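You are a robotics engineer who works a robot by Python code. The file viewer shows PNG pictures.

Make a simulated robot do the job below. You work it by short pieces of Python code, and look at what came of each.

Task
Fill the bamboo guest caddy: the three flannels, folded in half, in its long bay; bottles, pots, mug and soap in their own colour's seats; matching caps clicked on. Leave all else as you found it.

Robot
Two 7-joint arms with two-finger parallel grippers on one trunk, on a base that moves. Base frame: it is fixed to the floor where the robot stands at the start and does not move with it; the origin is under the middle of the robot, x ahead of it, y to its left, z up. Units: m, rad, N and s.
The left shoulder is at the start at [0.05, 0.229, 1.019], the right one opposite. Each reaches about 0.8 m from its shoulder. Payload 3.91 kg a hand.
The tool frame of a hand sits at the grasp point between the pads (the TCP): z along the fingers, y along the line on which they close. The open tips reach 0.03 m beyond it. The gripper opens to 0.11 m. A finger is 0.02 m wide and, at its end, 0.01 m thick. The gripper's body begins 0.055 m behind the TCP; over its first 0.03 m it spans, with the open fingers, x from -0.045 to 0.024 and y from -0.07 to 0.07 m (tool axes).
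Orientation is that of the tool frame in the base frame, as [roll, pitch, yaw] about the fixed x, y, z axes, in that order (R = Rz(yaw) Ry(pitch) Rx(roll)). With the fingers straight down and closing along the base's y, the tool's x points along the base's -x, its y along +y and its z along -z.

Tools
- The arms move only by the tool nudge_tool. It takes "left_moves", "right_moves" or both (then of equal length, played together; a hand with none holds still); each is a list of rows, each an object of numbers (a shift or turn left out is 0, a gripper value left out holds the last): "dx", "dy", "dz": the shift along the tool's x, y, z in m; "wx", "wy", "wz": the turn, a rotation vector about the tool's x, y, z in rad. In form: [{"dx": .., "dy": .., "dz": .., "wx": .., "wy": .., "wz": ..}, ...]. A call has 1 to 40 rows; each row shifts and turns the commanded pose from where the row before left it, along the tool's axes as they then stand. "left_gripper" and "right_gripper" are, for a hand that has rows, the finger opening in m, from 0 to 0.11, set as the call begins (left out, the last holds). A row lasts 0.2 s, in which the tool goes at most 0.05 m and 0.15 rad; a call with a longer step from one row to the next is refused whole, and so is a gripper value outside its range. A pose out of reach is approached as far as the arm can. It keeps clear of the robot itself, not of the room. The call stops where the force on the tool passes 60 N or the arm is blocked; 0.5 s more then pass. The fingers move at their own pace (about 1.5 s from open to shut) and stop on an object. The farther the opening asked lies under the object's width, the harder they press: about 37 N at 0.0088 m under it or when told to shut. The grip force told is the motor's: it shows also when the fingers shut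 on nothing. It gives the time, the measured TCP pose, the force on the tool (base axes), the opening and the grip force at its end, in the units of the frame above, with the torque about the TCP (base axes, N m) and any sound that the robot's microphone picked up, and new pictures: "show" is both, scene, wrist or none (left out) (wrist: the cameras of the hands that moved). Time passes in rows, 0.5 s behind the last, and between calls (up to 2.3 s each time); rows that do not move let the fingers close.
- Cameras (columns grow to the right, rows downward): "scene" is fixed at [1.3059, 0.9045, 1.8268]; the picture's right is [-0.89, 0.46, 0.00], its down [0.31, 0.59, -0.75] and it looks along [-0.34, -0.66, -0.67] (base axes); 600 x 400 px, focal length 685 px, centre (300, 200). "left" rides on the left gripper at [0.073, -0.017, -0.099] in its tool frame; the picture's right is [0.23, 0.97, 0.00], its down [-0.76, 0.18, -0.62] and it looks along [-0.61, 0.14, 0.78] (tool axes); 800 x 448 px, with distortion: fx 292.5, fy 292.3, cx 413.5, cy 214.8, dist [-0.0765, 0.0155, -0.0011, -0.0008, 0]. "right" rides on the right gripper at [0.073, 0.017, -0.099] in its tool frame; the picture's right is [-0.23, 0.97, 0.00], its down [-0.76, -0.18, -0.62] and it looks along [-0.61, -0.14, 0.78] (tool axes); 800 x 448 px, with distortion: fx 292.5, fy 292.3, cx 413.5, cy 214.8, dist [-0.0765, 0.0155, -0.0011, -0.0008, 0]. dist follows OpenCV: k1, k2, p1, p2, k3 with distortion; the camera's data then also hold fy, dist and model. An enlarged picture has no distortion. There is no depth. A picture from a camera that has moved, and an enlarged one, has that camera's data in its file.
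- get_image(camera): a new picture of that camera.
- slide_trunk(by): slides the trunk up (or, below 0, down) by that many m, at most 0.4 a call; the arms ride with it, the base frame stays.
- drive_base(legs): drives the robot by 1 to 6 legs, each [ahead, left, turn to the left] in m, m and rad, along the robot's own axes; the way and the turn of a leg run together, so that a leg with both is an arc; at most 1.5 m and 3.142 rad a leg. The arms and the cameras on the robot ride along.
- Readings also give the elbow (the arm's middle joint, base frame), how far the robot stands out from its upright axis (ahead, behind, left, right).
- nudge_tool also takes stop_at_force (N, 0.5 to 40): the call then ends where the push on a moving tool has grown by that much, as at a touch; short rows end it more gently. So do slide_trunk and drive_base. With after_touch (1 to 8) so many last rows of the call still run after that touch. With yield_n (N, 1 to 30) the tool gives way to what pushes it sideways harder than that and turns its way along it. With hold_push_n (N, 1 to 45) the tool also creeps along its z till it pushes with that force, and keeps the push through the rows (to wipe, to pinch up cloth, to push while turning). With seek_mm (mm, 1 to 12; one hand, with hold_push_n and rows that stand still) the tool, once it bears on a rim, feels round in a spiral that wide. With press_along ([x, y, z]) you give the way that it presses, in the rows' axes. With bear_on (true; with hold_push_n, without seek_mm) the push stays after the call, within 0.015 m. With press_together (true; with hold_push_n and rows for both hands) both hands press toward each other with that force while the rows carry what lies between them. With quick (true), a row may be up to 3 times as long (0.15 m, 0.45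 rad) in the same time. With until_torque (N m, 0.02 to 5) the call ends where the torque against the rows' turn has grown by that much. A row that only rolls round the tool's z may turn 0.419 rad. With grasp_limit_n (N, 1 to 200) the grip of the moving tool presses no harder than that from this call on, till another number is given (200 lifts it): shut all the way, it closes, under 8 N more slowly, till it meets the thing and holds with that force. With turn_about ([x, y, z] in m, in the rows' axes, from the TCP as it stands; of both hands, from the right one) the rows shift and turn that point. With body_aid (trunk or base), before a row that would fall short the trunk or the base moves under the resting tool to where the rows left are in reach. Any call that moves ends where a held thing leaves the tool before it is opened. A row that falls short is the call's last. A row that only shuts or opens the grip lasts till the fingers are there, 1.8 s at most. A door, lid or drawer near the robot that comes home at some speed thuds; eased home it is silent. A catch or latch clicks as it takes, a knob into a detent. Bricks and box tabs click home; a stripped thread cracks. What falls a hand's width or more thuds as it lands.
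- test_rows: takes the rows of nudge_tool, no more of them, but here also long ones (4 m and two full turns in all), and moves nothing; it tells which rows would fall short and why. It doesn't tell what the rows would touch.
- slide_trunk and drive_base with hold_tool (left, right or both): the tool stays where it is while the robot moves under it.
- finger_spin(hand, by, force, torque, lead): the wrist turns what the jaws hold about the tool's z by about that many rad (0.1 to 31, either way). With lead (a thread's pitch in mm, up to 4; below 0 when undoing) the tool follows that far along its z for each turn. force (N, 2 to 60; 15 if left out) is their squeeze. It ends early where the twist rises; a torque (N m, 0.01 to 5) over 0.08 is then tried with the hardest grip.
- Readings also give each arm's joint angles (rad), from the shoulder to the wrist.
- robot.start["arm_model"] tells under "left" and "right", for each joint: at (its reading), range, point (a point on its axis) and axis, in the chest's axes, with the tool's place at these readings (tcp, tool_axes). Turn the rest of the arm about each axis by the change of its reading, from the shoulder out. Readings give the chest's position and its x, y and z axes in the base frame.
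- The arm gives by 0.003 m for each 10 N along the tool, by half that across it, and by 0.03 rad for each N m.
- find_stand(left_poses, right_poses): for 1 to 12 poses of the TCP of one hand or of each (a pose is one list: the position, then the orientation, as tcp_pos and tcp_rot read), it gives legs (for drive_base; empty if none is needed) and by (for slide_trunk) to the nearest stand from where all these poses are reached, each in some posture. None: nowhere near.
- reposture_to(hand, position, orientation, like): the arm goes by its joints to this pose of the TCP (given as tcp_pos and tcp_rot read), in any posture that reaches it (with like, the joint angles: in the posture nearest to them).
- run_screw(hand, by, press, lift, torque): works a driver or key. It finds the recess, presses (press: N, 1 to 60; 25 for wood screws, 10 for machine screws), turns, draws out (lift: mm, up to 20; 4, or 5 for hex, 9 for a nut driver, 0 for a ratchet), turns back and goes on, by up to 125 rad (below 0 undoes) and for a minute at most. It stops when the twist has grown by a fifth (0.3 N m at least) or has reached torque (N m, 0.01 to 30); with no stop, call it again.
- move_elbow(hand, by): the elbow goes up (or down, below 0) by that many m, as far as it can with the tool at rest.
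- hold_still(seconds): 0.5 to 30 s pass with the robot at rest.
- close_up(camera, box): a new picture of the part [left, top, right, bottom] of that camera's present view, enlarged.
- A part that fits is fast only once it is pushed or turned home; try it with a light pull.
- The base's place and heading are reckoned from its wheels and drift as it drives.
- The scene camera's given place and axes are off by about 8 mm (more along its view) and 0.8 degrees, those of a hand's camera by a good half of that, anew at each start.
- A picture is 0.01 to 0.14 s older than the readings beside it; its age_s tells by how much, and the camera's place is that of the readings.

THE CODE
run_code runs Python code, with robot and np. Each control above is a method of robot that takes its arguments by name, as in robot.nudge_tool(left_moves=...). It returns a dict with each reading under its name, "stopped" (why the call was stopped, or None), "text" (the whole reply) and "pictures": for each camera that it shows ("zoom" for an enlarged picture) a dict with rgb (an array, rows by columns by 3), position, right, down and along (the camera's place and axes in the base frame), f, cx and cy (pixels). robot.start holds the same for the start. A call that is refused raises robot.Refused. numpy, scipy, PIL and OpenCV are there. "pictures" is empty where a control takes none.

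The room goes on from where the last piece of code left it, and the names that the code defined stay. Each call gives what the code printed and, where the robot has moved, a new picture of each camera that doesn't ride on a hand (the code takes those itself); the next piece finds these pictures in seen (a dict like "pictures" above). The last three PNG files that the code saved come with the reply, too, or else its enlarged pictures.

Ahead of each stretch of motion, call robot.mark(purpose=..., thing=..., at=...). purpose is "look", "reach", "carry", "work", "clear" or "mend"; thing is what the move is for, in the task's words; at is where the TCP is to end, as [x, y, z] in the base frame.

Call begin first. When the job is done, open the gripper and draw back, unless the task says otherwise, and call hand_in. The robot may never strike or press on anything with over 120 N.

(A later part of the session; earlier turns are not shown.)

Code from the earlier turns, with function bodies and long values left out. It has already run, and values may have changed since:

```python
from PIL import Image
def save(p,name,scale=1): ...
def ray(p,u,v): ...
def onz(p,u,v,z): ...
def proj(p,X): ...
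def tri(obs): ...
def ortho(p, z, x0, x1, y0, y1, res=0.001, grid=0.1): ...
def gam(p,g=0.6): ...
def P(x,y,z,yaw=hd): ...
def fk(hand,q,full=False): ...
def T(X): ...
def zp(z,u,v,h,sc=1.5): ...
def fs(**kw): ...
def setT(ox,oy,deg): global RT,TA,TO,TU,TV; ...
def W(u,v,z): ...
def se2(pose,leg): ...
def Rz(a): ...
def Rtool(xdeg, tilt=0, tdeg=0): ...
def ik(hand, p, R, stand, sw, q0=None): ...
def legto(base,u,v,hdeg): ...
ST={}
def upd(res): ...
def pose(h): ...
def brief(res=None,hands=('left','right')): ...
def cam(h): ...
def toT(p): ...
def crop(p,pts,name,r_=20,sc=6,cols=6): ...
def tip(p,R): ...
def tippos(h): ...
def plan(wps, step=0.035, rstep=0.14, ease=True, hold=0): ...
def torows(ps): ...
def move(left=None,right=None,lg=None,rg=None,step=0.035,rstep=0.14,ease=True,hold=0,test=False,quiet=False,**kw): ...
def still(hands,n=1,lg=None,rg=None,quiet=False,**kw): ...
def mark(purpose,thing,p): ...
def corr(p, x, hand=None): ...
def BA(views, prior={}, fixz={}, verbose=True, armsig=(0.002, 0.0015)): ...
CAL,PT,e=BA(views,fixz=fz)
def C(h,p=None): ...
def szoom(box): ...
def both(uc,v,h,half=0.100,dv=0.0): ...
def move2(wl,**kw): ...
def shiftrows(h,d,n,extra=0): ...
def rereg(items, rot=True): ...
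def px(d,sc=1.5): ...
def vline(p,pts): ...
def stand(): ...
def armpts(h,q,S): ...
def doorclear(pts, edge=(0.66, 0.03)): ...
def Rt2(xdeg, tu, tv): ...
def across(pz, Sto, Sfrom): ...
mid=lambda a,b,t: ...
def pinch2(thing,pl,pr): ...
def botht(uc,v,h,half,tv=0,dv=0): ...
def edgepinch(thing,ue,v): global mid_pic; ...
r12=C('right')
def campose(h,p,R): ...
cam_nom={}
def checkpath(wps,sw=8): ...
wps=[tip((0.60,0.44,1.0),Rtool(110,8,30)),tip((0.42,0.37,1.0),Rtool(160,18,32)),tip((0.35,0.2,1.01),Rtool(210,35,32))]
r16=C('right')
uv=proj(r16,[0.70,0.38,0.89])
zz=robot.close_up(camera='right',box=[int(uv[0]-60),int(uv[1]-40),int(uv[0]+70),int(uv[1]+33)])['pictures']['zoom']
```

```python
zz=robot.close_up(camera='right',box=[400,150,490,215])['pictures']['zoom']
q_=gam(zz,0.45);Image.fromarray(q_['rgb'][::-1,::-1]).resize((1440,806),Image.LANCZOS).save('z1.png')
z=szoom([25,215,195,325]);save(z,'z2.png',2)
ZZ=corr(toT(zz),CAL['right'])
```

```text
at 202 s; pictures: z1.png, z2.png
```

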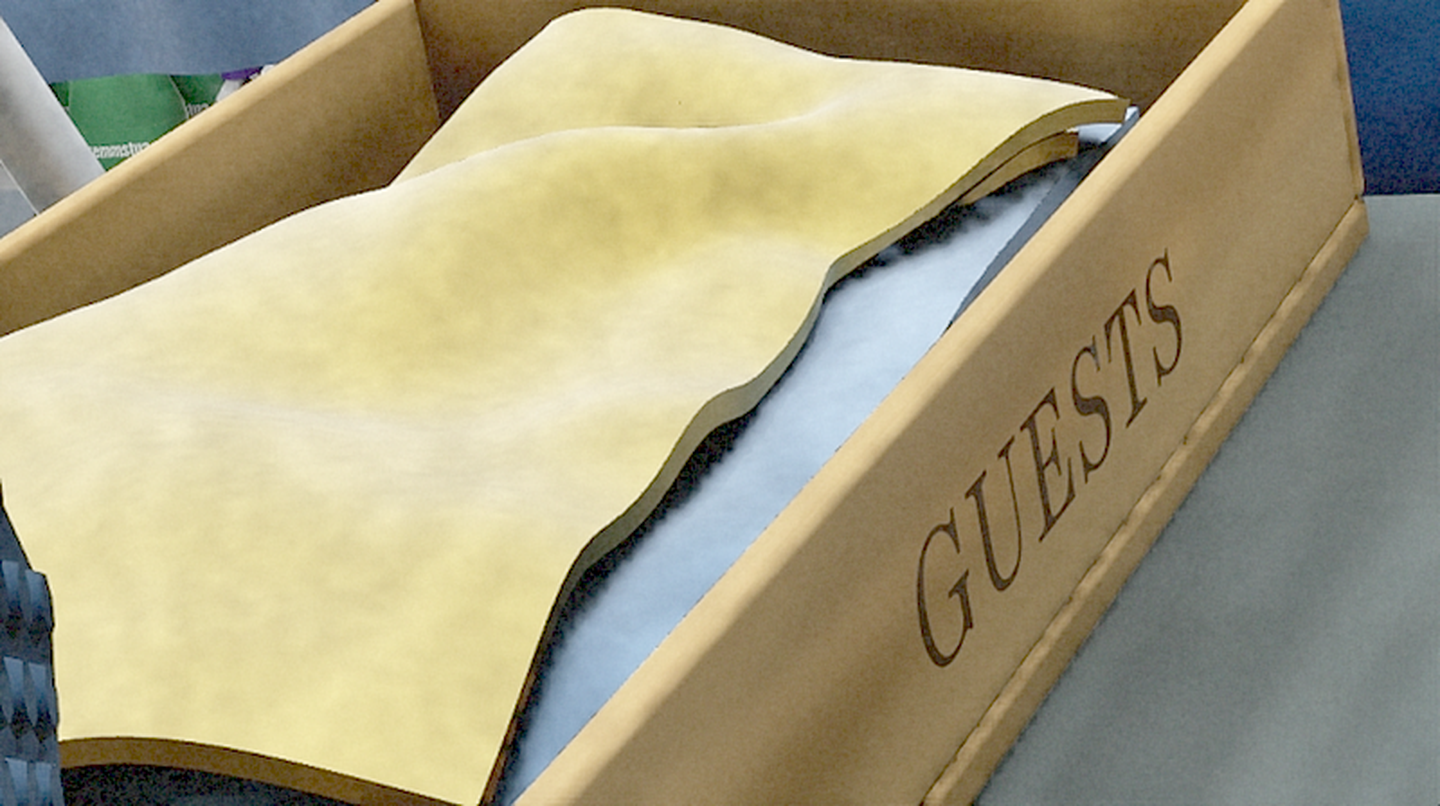

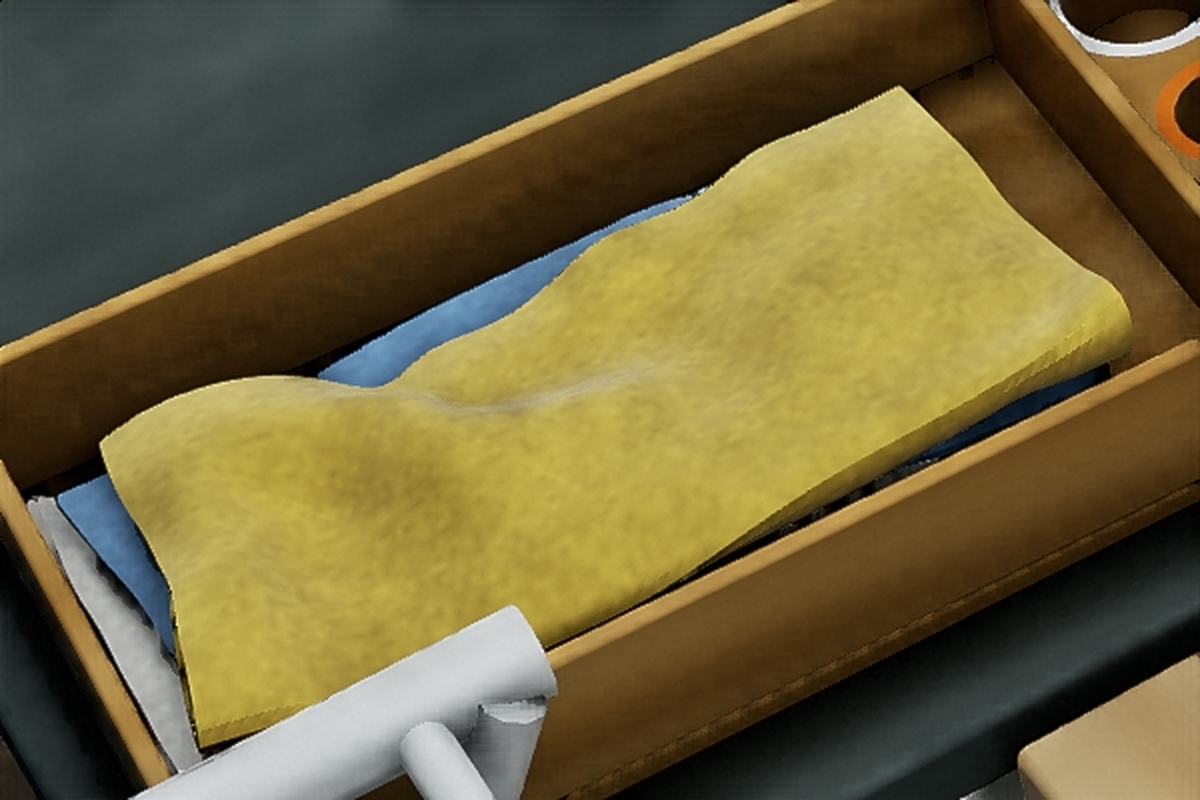

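```python
def zr(u,v): return (799.5-(u+0.5)/1.8+0.5-0.5,447.5-(v+0.5)/1.8+0.5-0.5)
top=tri([(ZZ,*zr(1130,100)),(z,102/2,441/2)]);print('top corner',top)
print('blue corner',tri([(ZZ,*zr(1138,108)),(z,58/2,497/2)]))
print('top corner r12',tri([(r12,607/1.2,170/1.2),(z,102/2,441/2)]),'blue',tri([(r12,622/1.2,152/1.2),(z,58/2,497/2)]))
print('notch',tri([(ZZ,*zr(828,270)),(z,385/2,385/2)]),tri([(r12,515/1.2,161/1.2),(z,385/2,385/2)]))
o,d=ray(ZZ,*zr(1077,135))
for u in (0.74,0.75,0.76,0.77): print('lower corner',o+d*(u-o[0])/d[0])
o,d=ray(ZZ,*zr(1040,120))
for u in (0.73,0.74,0.75): print('top edge crest',o+d*(u-o[0])/d[0])
q0=np.array([1.4,1.24,-1.82,0.635,-1.54,1.1,-1.5])
for du,hd in ((0,118),(-0.05,114),(-0.08,112),(-0.11,110)):
    S=(0.232+du,-0.28,hd,1.21)
    for tu,tv,zz_ in ((15,0,0.88),(20,0,0.88),(20,10,0.88),(28,10,0.88),(20,5,0.95)):
        qq,e,er,el=ik('right',*tip((0.745,0.372,zz_),Rt2(180,tu,tv)),S,5,q0);print(du,hd,tu,tv,zz_,qq.round(2),round(e,3),round(doorclear(armpts('right',qq,S),(0.657,0.012)),3))
```

```text
top corner (array([0.7642, 0.3577, 0.8888]), [0.0001, 0.0001])
blue corner (array([0.7797, 0.3626, 0.8818]), [0.0001, 0.0001])
top corner r12 (array([0.7647, 0.3605, 0.8918]), [0.0002, 0.0002]) blue (array([0.7797, 0.3691, 0.8876]), [0.0007, 0.0007])
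notch (array([0.696 , 0.3835, 0.8877]), [0.0015, 0.0015]) (array([0.6977, 0.3858, 0.8919]), [0.0003, 0.0003])
lower corner [0.74   0.3583 0.8915]
lower corner [0.75   0.3625 0.8879]
lower corner [0.76   0.3667 0.8843]
lower corner [0.77   0.3708 0.8806]
top edge crest [0.73   0.3601 0.8979]
top edge crest [0.74   0.3643 0.8943]
top edge crest [0.75   0.3686 0.8907]
0 118 15 0 0.88 [ 0.92  1.31 -1.09  0.73 -1.83  1.33 -1.64] 0.0 0.069
0 118 20 0 0.88 [ 0.88  1.31 -1.06  0.81 -1.94  1.33 -1.54] 0.0 0.067
0 118 20 10 0.88 [ 0.29  1.4  -0.48  1.06 -2.    1.2  -1.37] 0.0 0.023
0 118 28 10 0.88 [ 0.36  1.38 -0.58  1.11 -2.18  1.25 -1.24] 0.0 0.029
0 118 20 5 0.95 [ 1.09  1.48 -1.21  1.03 -1.9   1.38 -1.46] 0.0 0.034
-0.05 114 15 0 0.88 [ 1.26  1.01 -1.8   0.14 -1.34  1.22 -1.99] 0.002 0.162
-0.05 114 20 0 0.88 [ 1.15  1.1  -1.32  0.38 -1.87  1.25 -1.81] 0.0 0.134
-0.05 114 20 10 0.88 [ 0.84  1.31 -1.02  0.8  -1.94  1.14 -1.56] 0.0 0.061
-0.05 114 28 10 0.88 [ 0.8   1.3  -1.    0.89 -2.13  1.17 -1.4 ] 0.0 0.062
-0.05 114 20 5 0.95 [ 1.34  1.33 -1.46  0.76 -1.87  1.32 -1.65] 0.0 0.073
-0.08 112 15 0 0.88 [ 1.34  0.98 -2.57  0.14 -0.64  1.13 -2.05] 0.012 0.171
-0.08 112 20 0 0.88 [ 1.32  0.96 -2.47  0.14 -0.82  1.11 -1.98] 0.008 0.179
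-0.08 112 20 10 0.88 [ 1.03  1.21 -1.2   0.58 -1.87  1.1  -1.72] 0.0 0.103
-0.08 112 28 10 0.88 [ 0.96  1.23 -1.15  0.71 -2.08  1.11 -1.52] 0.0 0.096
-0.08 112 20 5 0.95 [ 1.39  1.21 -1.5   0.52 -1.83  1.28 -1.8 ] 0.0 0.116
-0.11 110 15 0 0.88 [ 1.35  0.98 -2.57  0.16 -0.65  1.07 -2.07] 0.024 0.177
-0.11 110 20 0 0.88 [ 1.34  0.95 -2.57  0.15 -0.73  1.05 -2.01] 0.019 0.185
-0.11 110 20 10 0.88 [ 1.26  1.   -2.01  0.14 -1.13  0.99 -2.  ] 0.003 0.173
-0.11 110 28 10 0.88 [ 1.1   1.09 -1.28  0.42 -2.    1.04 -1.7 ] 0.0 0.147
-0.11 110 20 5 0.95 [ 1.49  1.   -2.3   0.14 -1.06  1.16 -2.04] 0.005 0.18
at 202 s; pictures: none, as the robot has not moved
```

```python
mark('mend','yellow flannel',(0.72,0.372,0.96))
lg=legto(ST['robot x, y, heading'],0.162,-0.282,113);print(lg)
res=upd(robot.drive_base(legs=[lg]));brief(res,('right',))
r17=C('right');save(r17,'r.png',1.5)
```

```text
[0.030758238725300733, 0.06293715514952118, -0.08420465302994051]
stopped: None
  | stops so far: 2
right p [0.3061 0.1831 1.0335] x [-0.744 -0.339 -0.575] z [ 0.512  0.263 -0.818] w 0.0802 gf 0.0 F [0.7 1.3 2.3] M [-0.24  0.22 -0.06] 
    q [1.918, 0.932, -2.044, 2.194, -1.768, 1.859, -0.401] elbow [0.499 0.124 1.268]
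base [ 0.1626 -0.2784] 113.0 chest z 1.209 out [0.46, 0.3, 0.5, 0.54] t 203.9
at 204 s; pictures: scene, r.png
```

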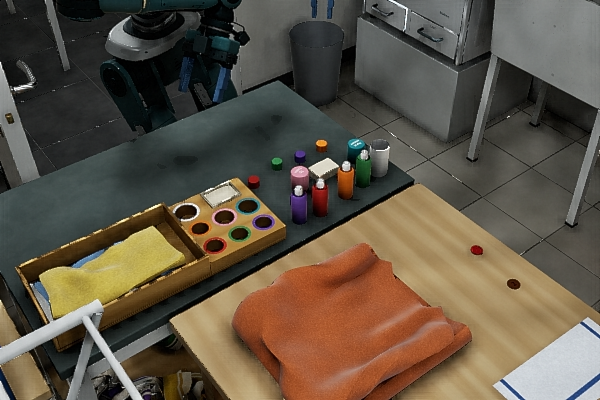

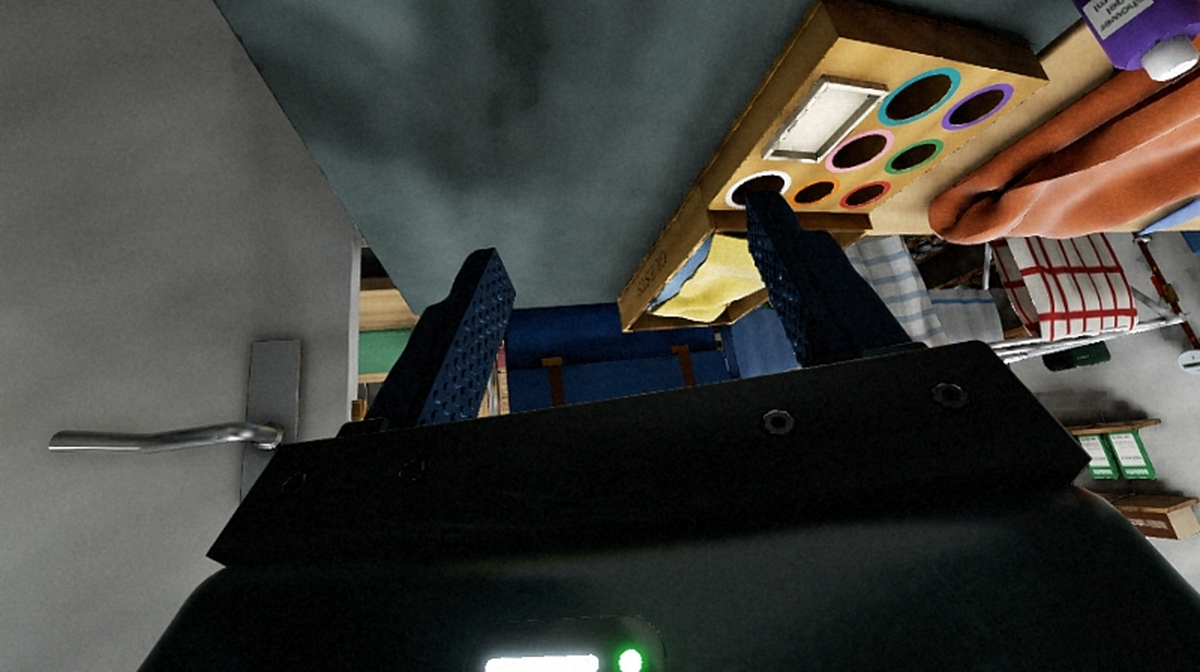

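```python
ob=px(dict(blkNL=(838,37),blkFL=(1048,79),bayNR=(623,332),bayFL=(872,229)))
rereg([(r17,ob)],rot=False)
RC=Rt2(180,20,5)
wps=[tip((0.42,0.36,1.0),Rt2(185,22,8)),tip((0.60,0.42,0.99),Rt2(180,18,3)),tip((0.725,0.385,0.95),Rt2(180,19,4)),tip((0.732,0.372,0.925),RC)]
print(checkpath(wps))
move(right=wps,test=True)
```

```text
shift [ 0.0044  0.0025 -0.    ] res [-0.5 -0.3 -0.7 -0.3  1.3 -0.4  0.8 -0.1 -0. ]
[np.float64(0.189), np.float64(0.164), np.float64(0.148), np.float64(0.15), np.float64(0.143), np.float64(0.137), np.float64(0.153), np.float64(0.143), np.float64(0.131), np.float64(0.105), np.float64(0.105)]
18 rows: every row is in reach
at 204 s; pictures: scene
```

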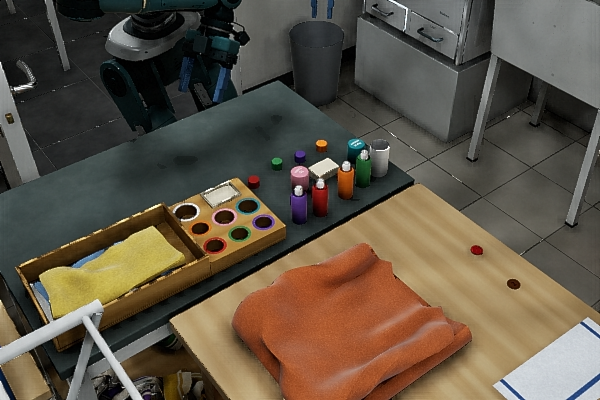

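```python
mark('mend','yellow flannel',wps[-1][0])
move(right=wps,rg=0.03)
print('door',doorclear(armpts('right',ST['right_joint angles'],stand()),(0.657,0.012)))
r18=C('right');save(r18,'r.png',1.5)
z=szoom([10,230,130,320]);save(z,'z1.png',2)
Image.fromarray(ortho(r18,0.888,0.64,0.82,0.31,0.45,0.0002,0.01)).save('o.png')
```

```text
stopped: None
  | right joints allow a turn about the tool's z of: [4.712, -1.222]
  | stops so far: 2
right p [0.7213 0.369  0.9523] x [-0.94   0.029 -0.34 ] z [ 0.341  0.08  -0.937] w 0.03 gf 0.1 F [0.5 0.6 1.8] M [-0.1   0.14 -0.02] 
    q [1.531, 1.241, -1.936, 0.632, -1.593, 1.18, -1.688] elbow [0.567 0.074 1.197]
base [ 0.1579 -0.2808] 113.0 chest z 1.2086 out [0.46, 0.3, 0.5, 0.8] t 208.1
door 0.10886460351053484
at 208 s; pictures: scene, r.png, z1.png, o.png
```

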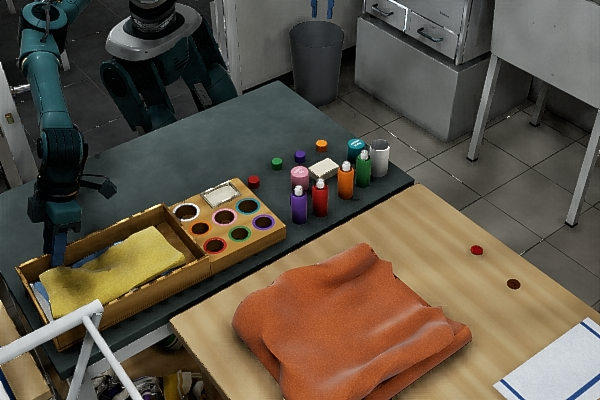

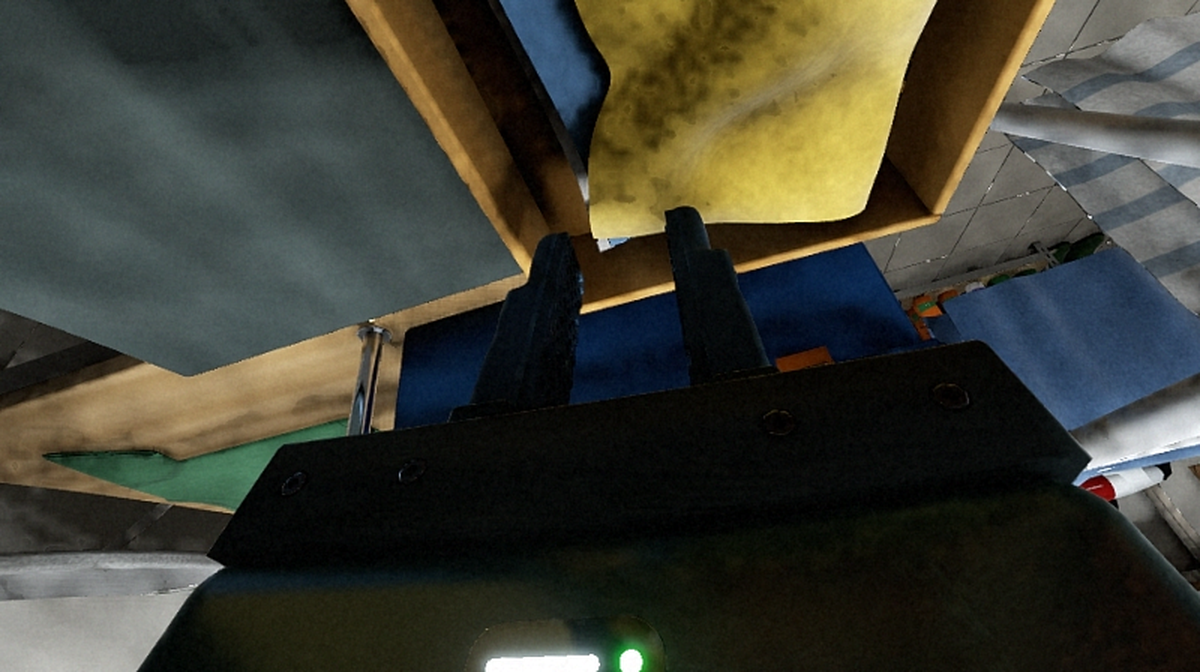

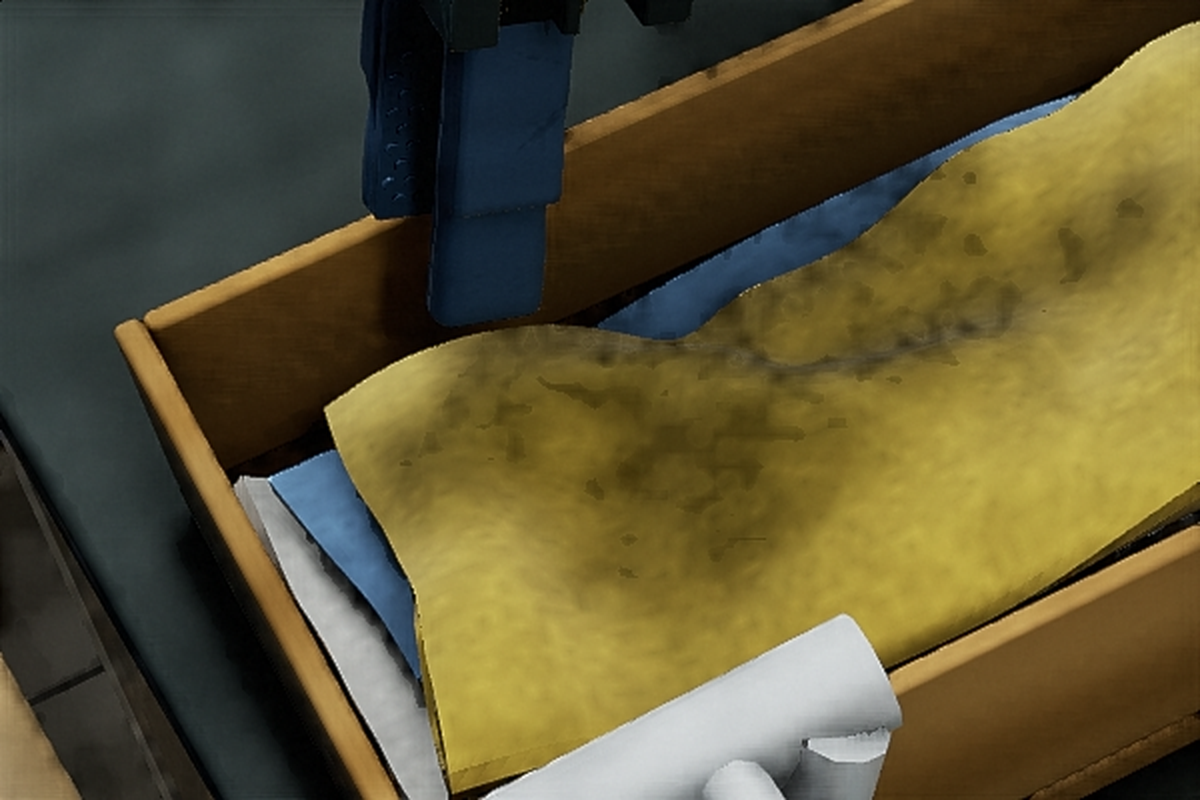

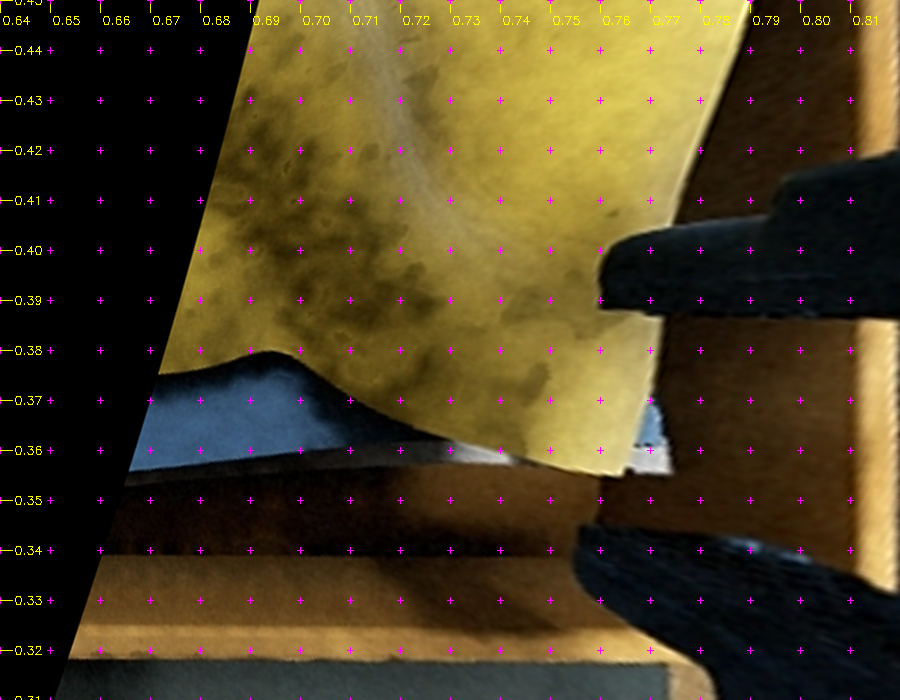

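```python
p,R=pose('right');tp=p+0.03*R[:,2];Xo=tp+R[:,1]*0.025
print('told far finger outer tip',Xo,proj(z,Xo)*2)
o,d=ray(z,486/2,321/2)
for v in (Xo[1],Xo[1]+0.002,Xo[1]+0.004): print(o+d*(v-o[1])/d[1]-Xo)
print('top corner',tri([(r18,591/1.5,237/1.5),(z,325/2,409/2)]),'blue',tri([(r18,606/1.5,245/1.5),(z,270/2,480/2)]))
print('notch',tri([(r18,610/1.5,75/1.5),(z,682/2,338/2)]),'bay NR',tri([(r18,528/1.5,285/1.5),(z,116/2,327/2)]))
```

```text
told far finger outer tip [0.7315 0.3963 0.9263] [503.7465 326.5888]
[ 0.0028 -0.      0.0034]
[0.003  0.002  0.0053]
[0.0033 0.004  0.0073]
top corner (array([0.765 , 0.3542, 0.8861]), [0.0005, 0.0005]) blue (array([0.7805, 0.3585, 0.8787]), [0.0008, 0.0008])
notch (array([0.6968, 0.3797, 0.8856]), [0.0002, 0.0002]) bay NR (array([0.7913, 0.3108, 0.8855]), [0.004, 0.004])
at 208 s; pictures: none, as the robot has not moved
```

```python
move(right=[tip((0.734,0.3685,0.90),RC),tip((0.734,0.3685,0.8805),RC)],step=0.01,stop_at_force=5)
print(tippos('right'))
r19=C('right');save(r19,'r.png',1.5)
z=szoom([10,240,110,315]);save(z,'z1.png',2)
```

```text
stopped: None
  | right joints allow a turn about the tool's z of: [4.712, -1.222]
  | stops so far: 2
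right p [0.7242 0.3664 0.9099] x [-0.94   0.029 -0.34 ] z [ 0.341  0.082 -0.936] w 0.03 gf 0.7 F [-0.1  1.   3.9] M [-0.04  0.15 -0.02] 
    q [1.372, 1.185, -1.915, 0.536, -1.489, 1.082, -1.721] elbow [0.557 0.083 1.176]
base [ 0.1579 -0.2808] 113.0 chest z 1.2087 out [0.46, 0.3, 0.5, 0.8] t 210.3
[0.7344 0.3688 0.8818]
at 210 s; pictures: scene, r.png, z1.png
```

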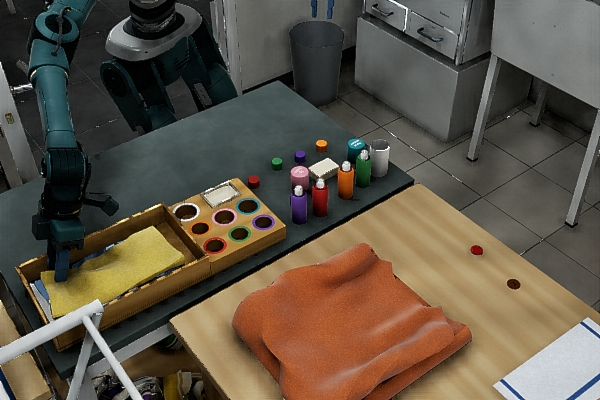

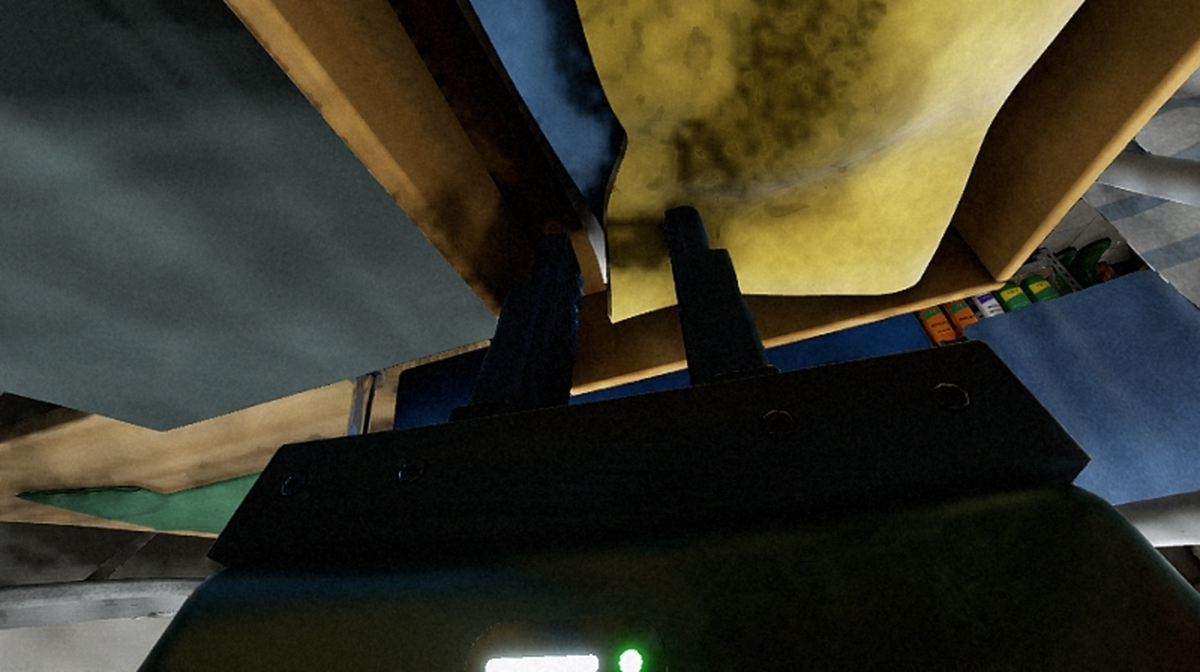

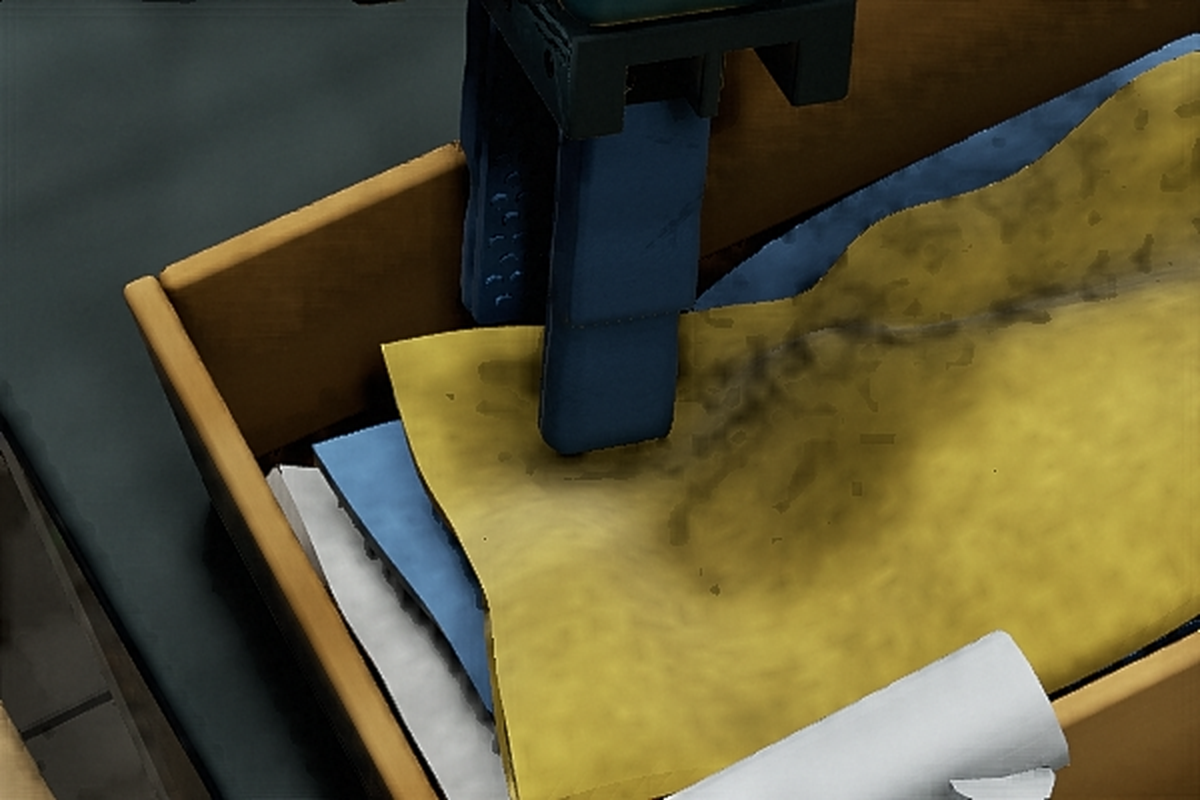

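```python
res=upd(robot.nudge_tool(right_moves=shiftrows('right',(0,0.0065,-0.0012),1,1),right_gripper=0.016));brief(res,('right',));print(tippos('right'))
zz=robot.close_up(camera='right',box=[330,90,510,230])['pictures']['zoom'];save(gam(zz,0.55),'r.png',1.5)
z=szoom([10,240,110,315]);save(z,'z1.png',2)
```

```text
stopped: None
  | right joints allow a turn about the tool's z of: [4.712, -1.222]
  | stops so far: 2
right p [0.7241 0.3728 0.909 ] x [-0.94   0.031 -0.34 ] z [ 0.341  0.083 -0.936] w 0.0162 gf 0.8 F [1.1 1.3 4.6] M [-0.05  0.12 -0.05] 
    q [1.344, 1.136, -1.899, 0.442, -1.456, 1.084, -1.768] elbow [0.545 0.092 1.169]
base [ 0.1579 -0.2808] 113.0 chest z 1.2086 out [0.46, 0.3, 0.5, 0.8] t 210.8
[0.7344 0.3753 0.8809]
at 211 s; pictures: scene, r.png, z1.png
```

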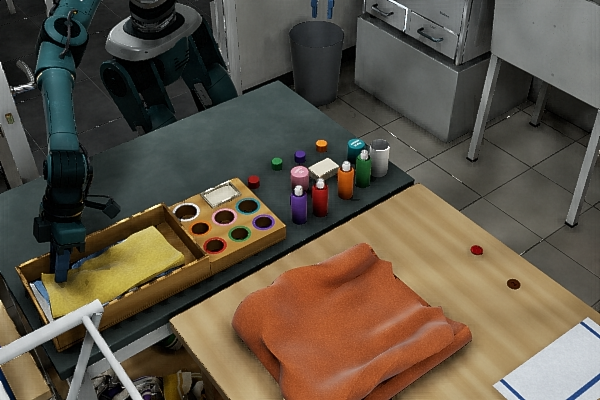

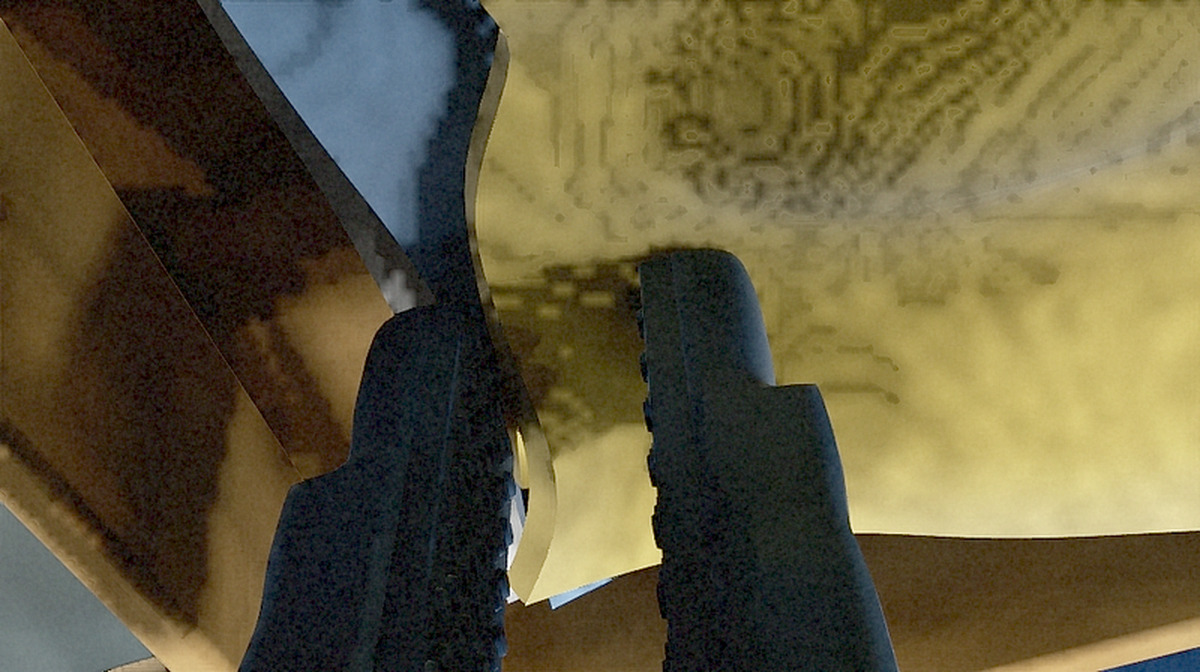

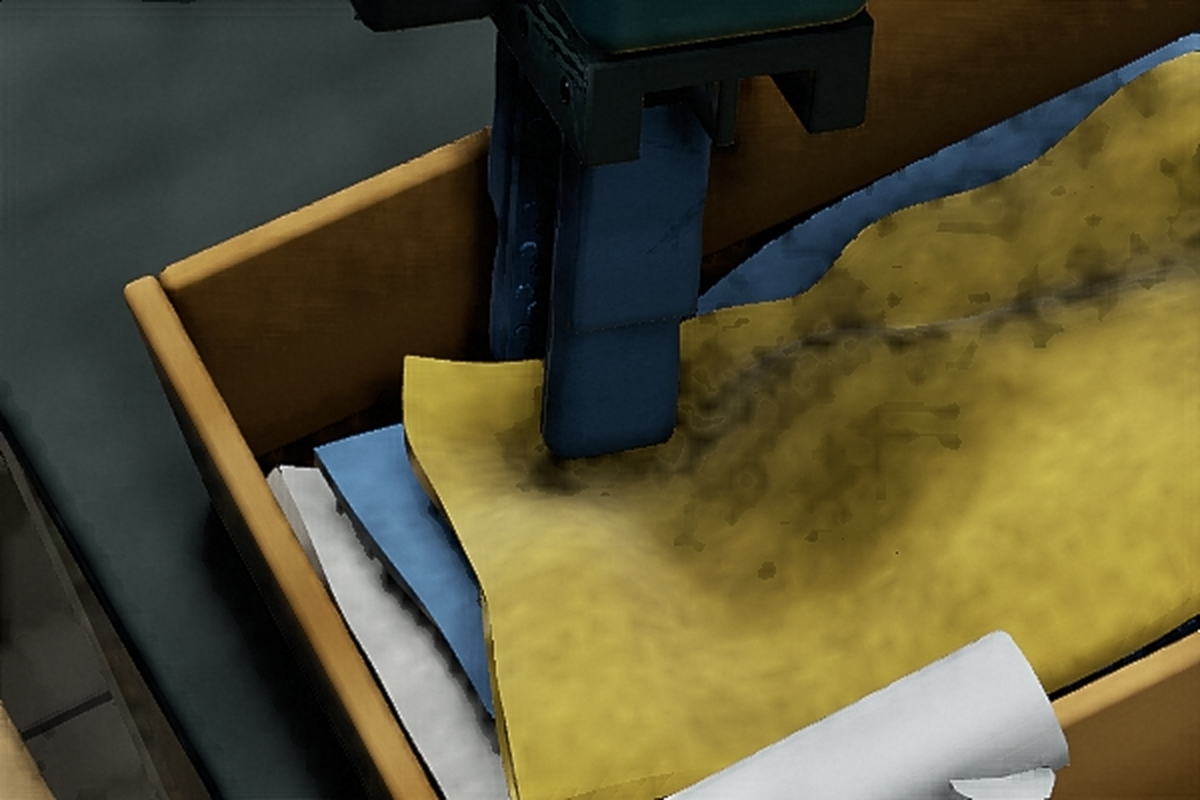

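```python
res=upd(robot.nudge_tool(right_moves=shiftrows('right',(0,0.004,0),1,3),right_gripper=0.0));brief(res,('right',));print(tippos('right'))
zz=robot.close_up(camera='right',box=[330,90,510,230])['pictures']['zoom'];save(gam(zz,0.55),'l.png',1.2)
move(right=[tip((0.736,0.376,0.915),RC)],step=0.012)
zz=robot.close_up(camera='right',box=[280,0,640,240])['pictures']['zoom'];save(gam(zz,0.6),'r.png',1.5)
z=szoom([10,220,150,325]);save(z,'z1.png',2)
```

```text
stopped: None
  | right joints allow a turn about the tool's z of: [4.712, -1.222]
  | stops so far: 2
right p [0.7242 0.3768 0.9092] x [-0.94   0.032 -0.34 ] z [ 0.342  0.084 -0.936] w 0.003 gf 30.3 F [ 0.5 -0.7  4.5] M [-0.1   0.17 -0.01] 
    q [1.323, 1.096, -1.885, 0.365, -1.429, 1.089, -1.806] elbow [0.536 0.097 1.164]
base [ 0.1579 -0.2809] 113.0 chest z 1.2086 out [0.46, 0.3, 0.5, 0.8] t 211.6
[0.7344 0.3793 0.8811]
stopped: None
  | right joints allow a turn about the tool's z of: [4.712, -1.222]
  | stops so far: 2
right p [0.7263 0.3732 0.9413] x [-0.939  0.034 -0.342] z [ 0.344  0.085 -0.935] w 0.0027 gf 30.0 F [0.8 0.9 1.6] M [-0.12  0.15 -0.03] 
    q [1.463, 1.194, -1.915, 0.532, -1.539, 1.147, -1.737] elbow [0.557 0.084 1.188]
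base [ 0.1579 -0.2809] 113.0 chest z 1.2086 out [0.46, 0.3, 0.5, 0.8] t 212.9
at 213 s; pictures: scene, l.png, r.png, z1.png
```

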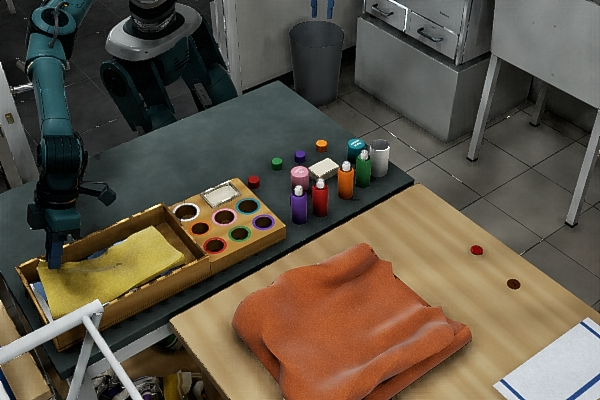

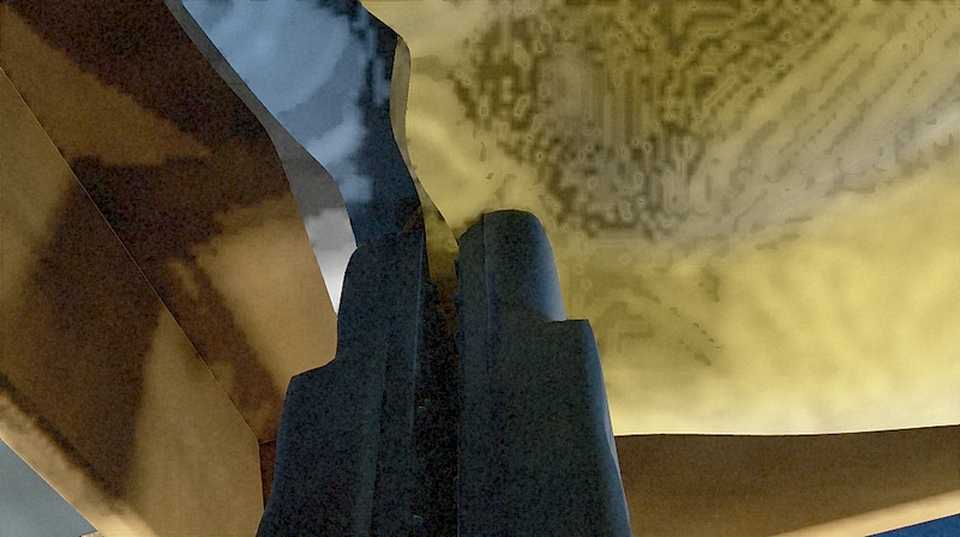

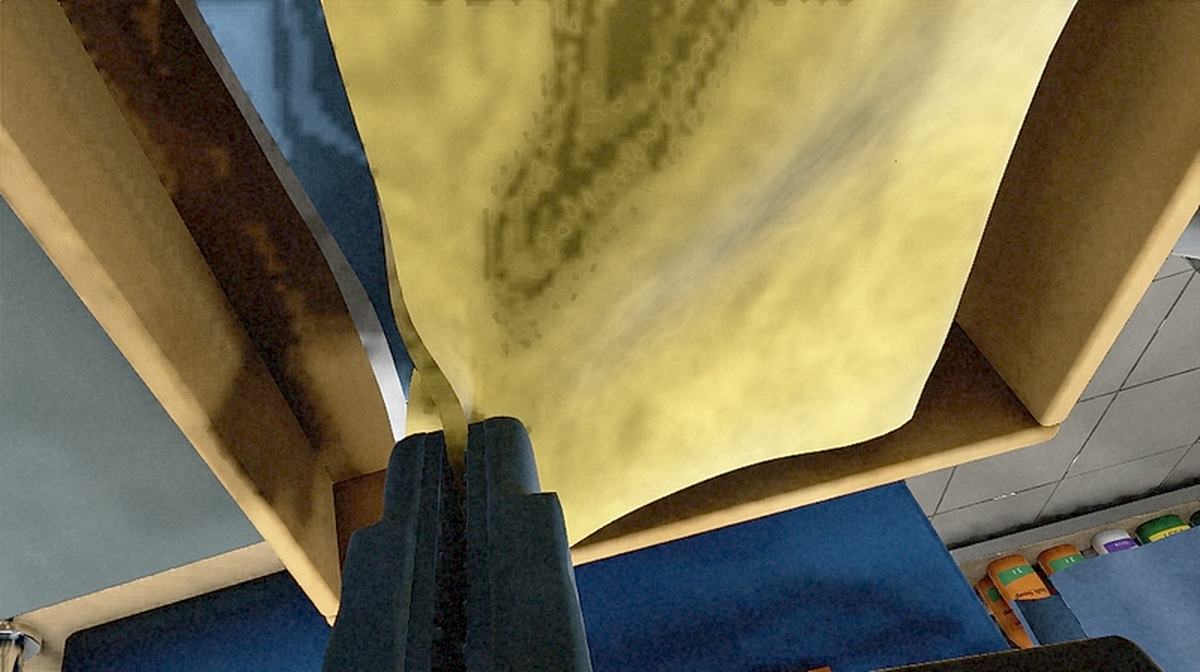

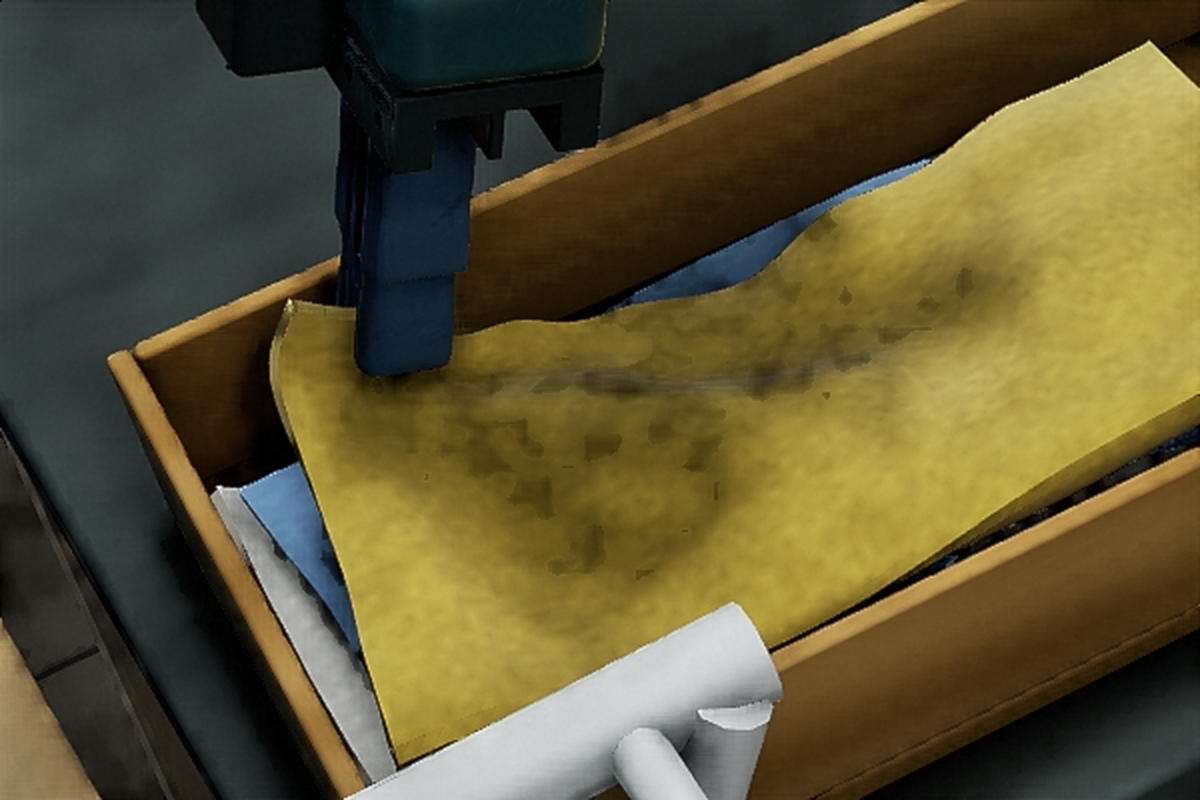

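```python
wps=[tip((0.734,0.39,0.94),Rt2(180,20,9)),tip((0.728,0.42,0.962),Rt2(180,20,17))]
print(checkpath(wps))
move(right=wps,step=0.012)
r20=C('right');save(gam(r20,0.7),'r.png',1.5)
z=szoom([10,210,170,330]);save(z,'z1.png',2)
```

```text
[np.float64(0.118), np.float64(0.107), np.float64(0.107)]
stopped: None
  | right joints allow a turn about the tool's z of: [4.538, -1.222]
  | stops so far: 2
right p [0.7173 0.4121 0.989 ] x [-0.94   0.093 -0.327] z [ 0.34   0.275 -0.899] w 0.0027 gf 29.8 F [1.1 0.8 1.5] M [-0.21  0.18 -0.01] 
    q [1.635, 1.232, -1.981, 0.627, -1.588, 1.044, -1.646] elbow [0.566 0.076 1.209]
base [ 0.1579 -0.2809] 113.0 chest z 1.2091 out [0.48, 0.3, 0.5, 0.81] t 214.7
at 215 s; pictures: scene, r.png, z1.png
```

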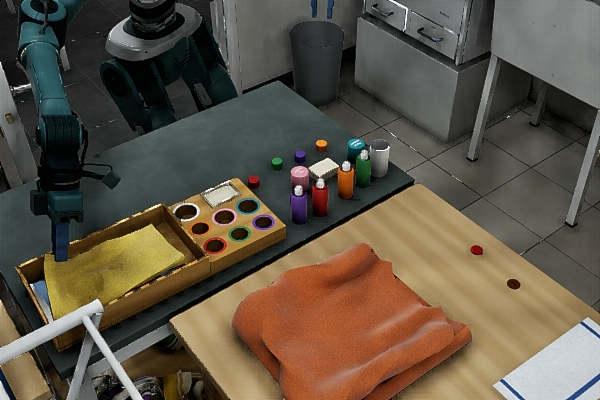

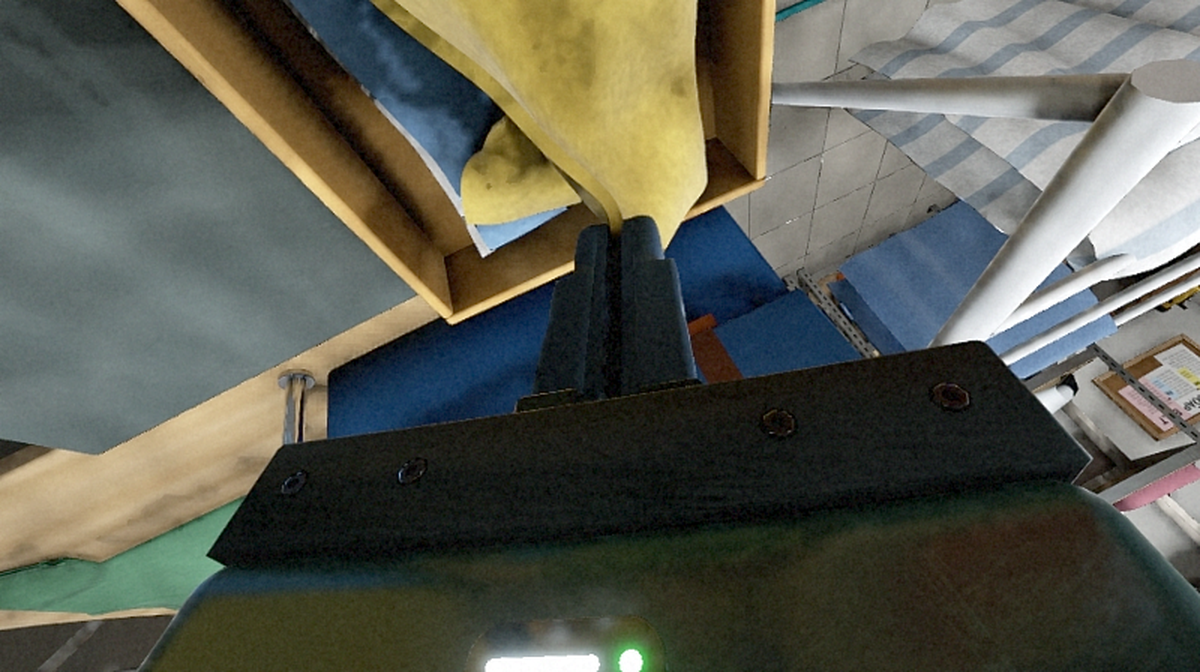

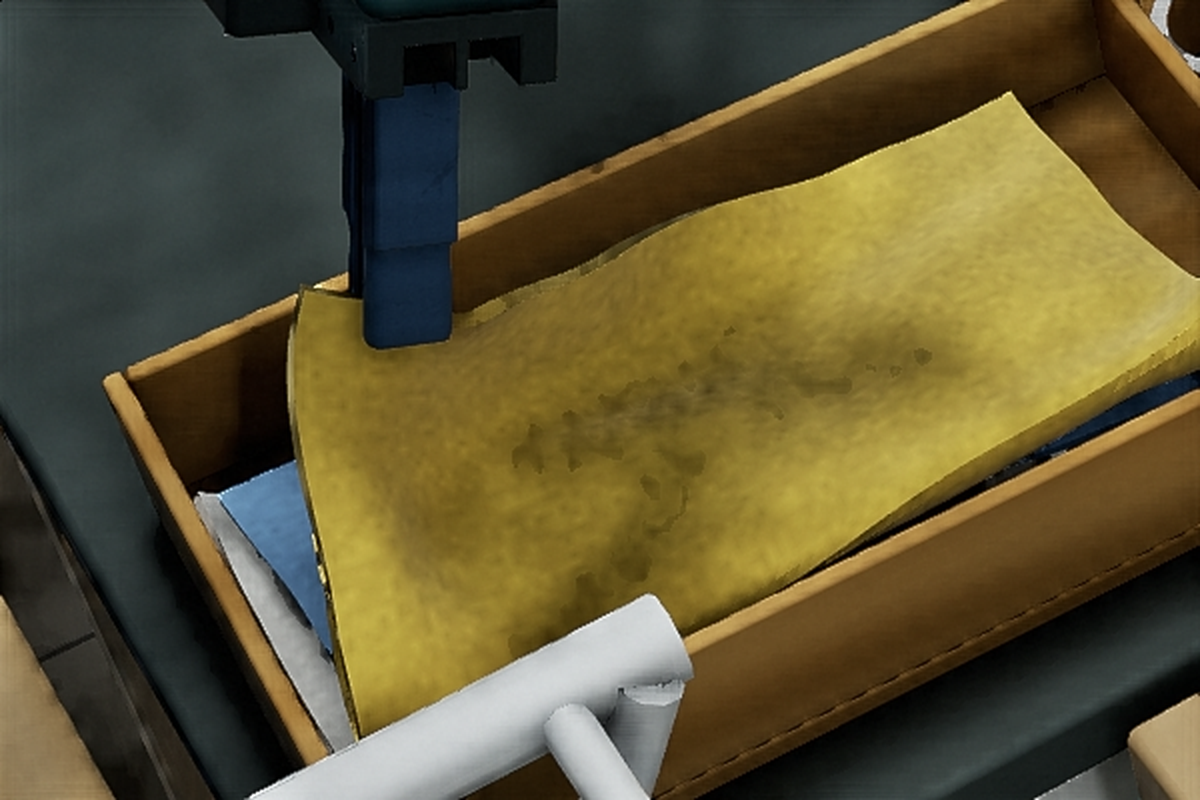

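```python
Image.fromarray(ortho(gam(r20,0.7),0.884,0.62,0.82,0.31,0.47,0.0002,0.01)).save('o.png')
zz=robot.close_up(camera='right',box=[220,0,460,190])['pictures']['zoom'];save(gam(zz,0.55),'r.png',1.5)
print(r20['position'])
```

```text
[0.6169 0.4046 1.0629]
at 215 s; pictures: o.png, r.png
```

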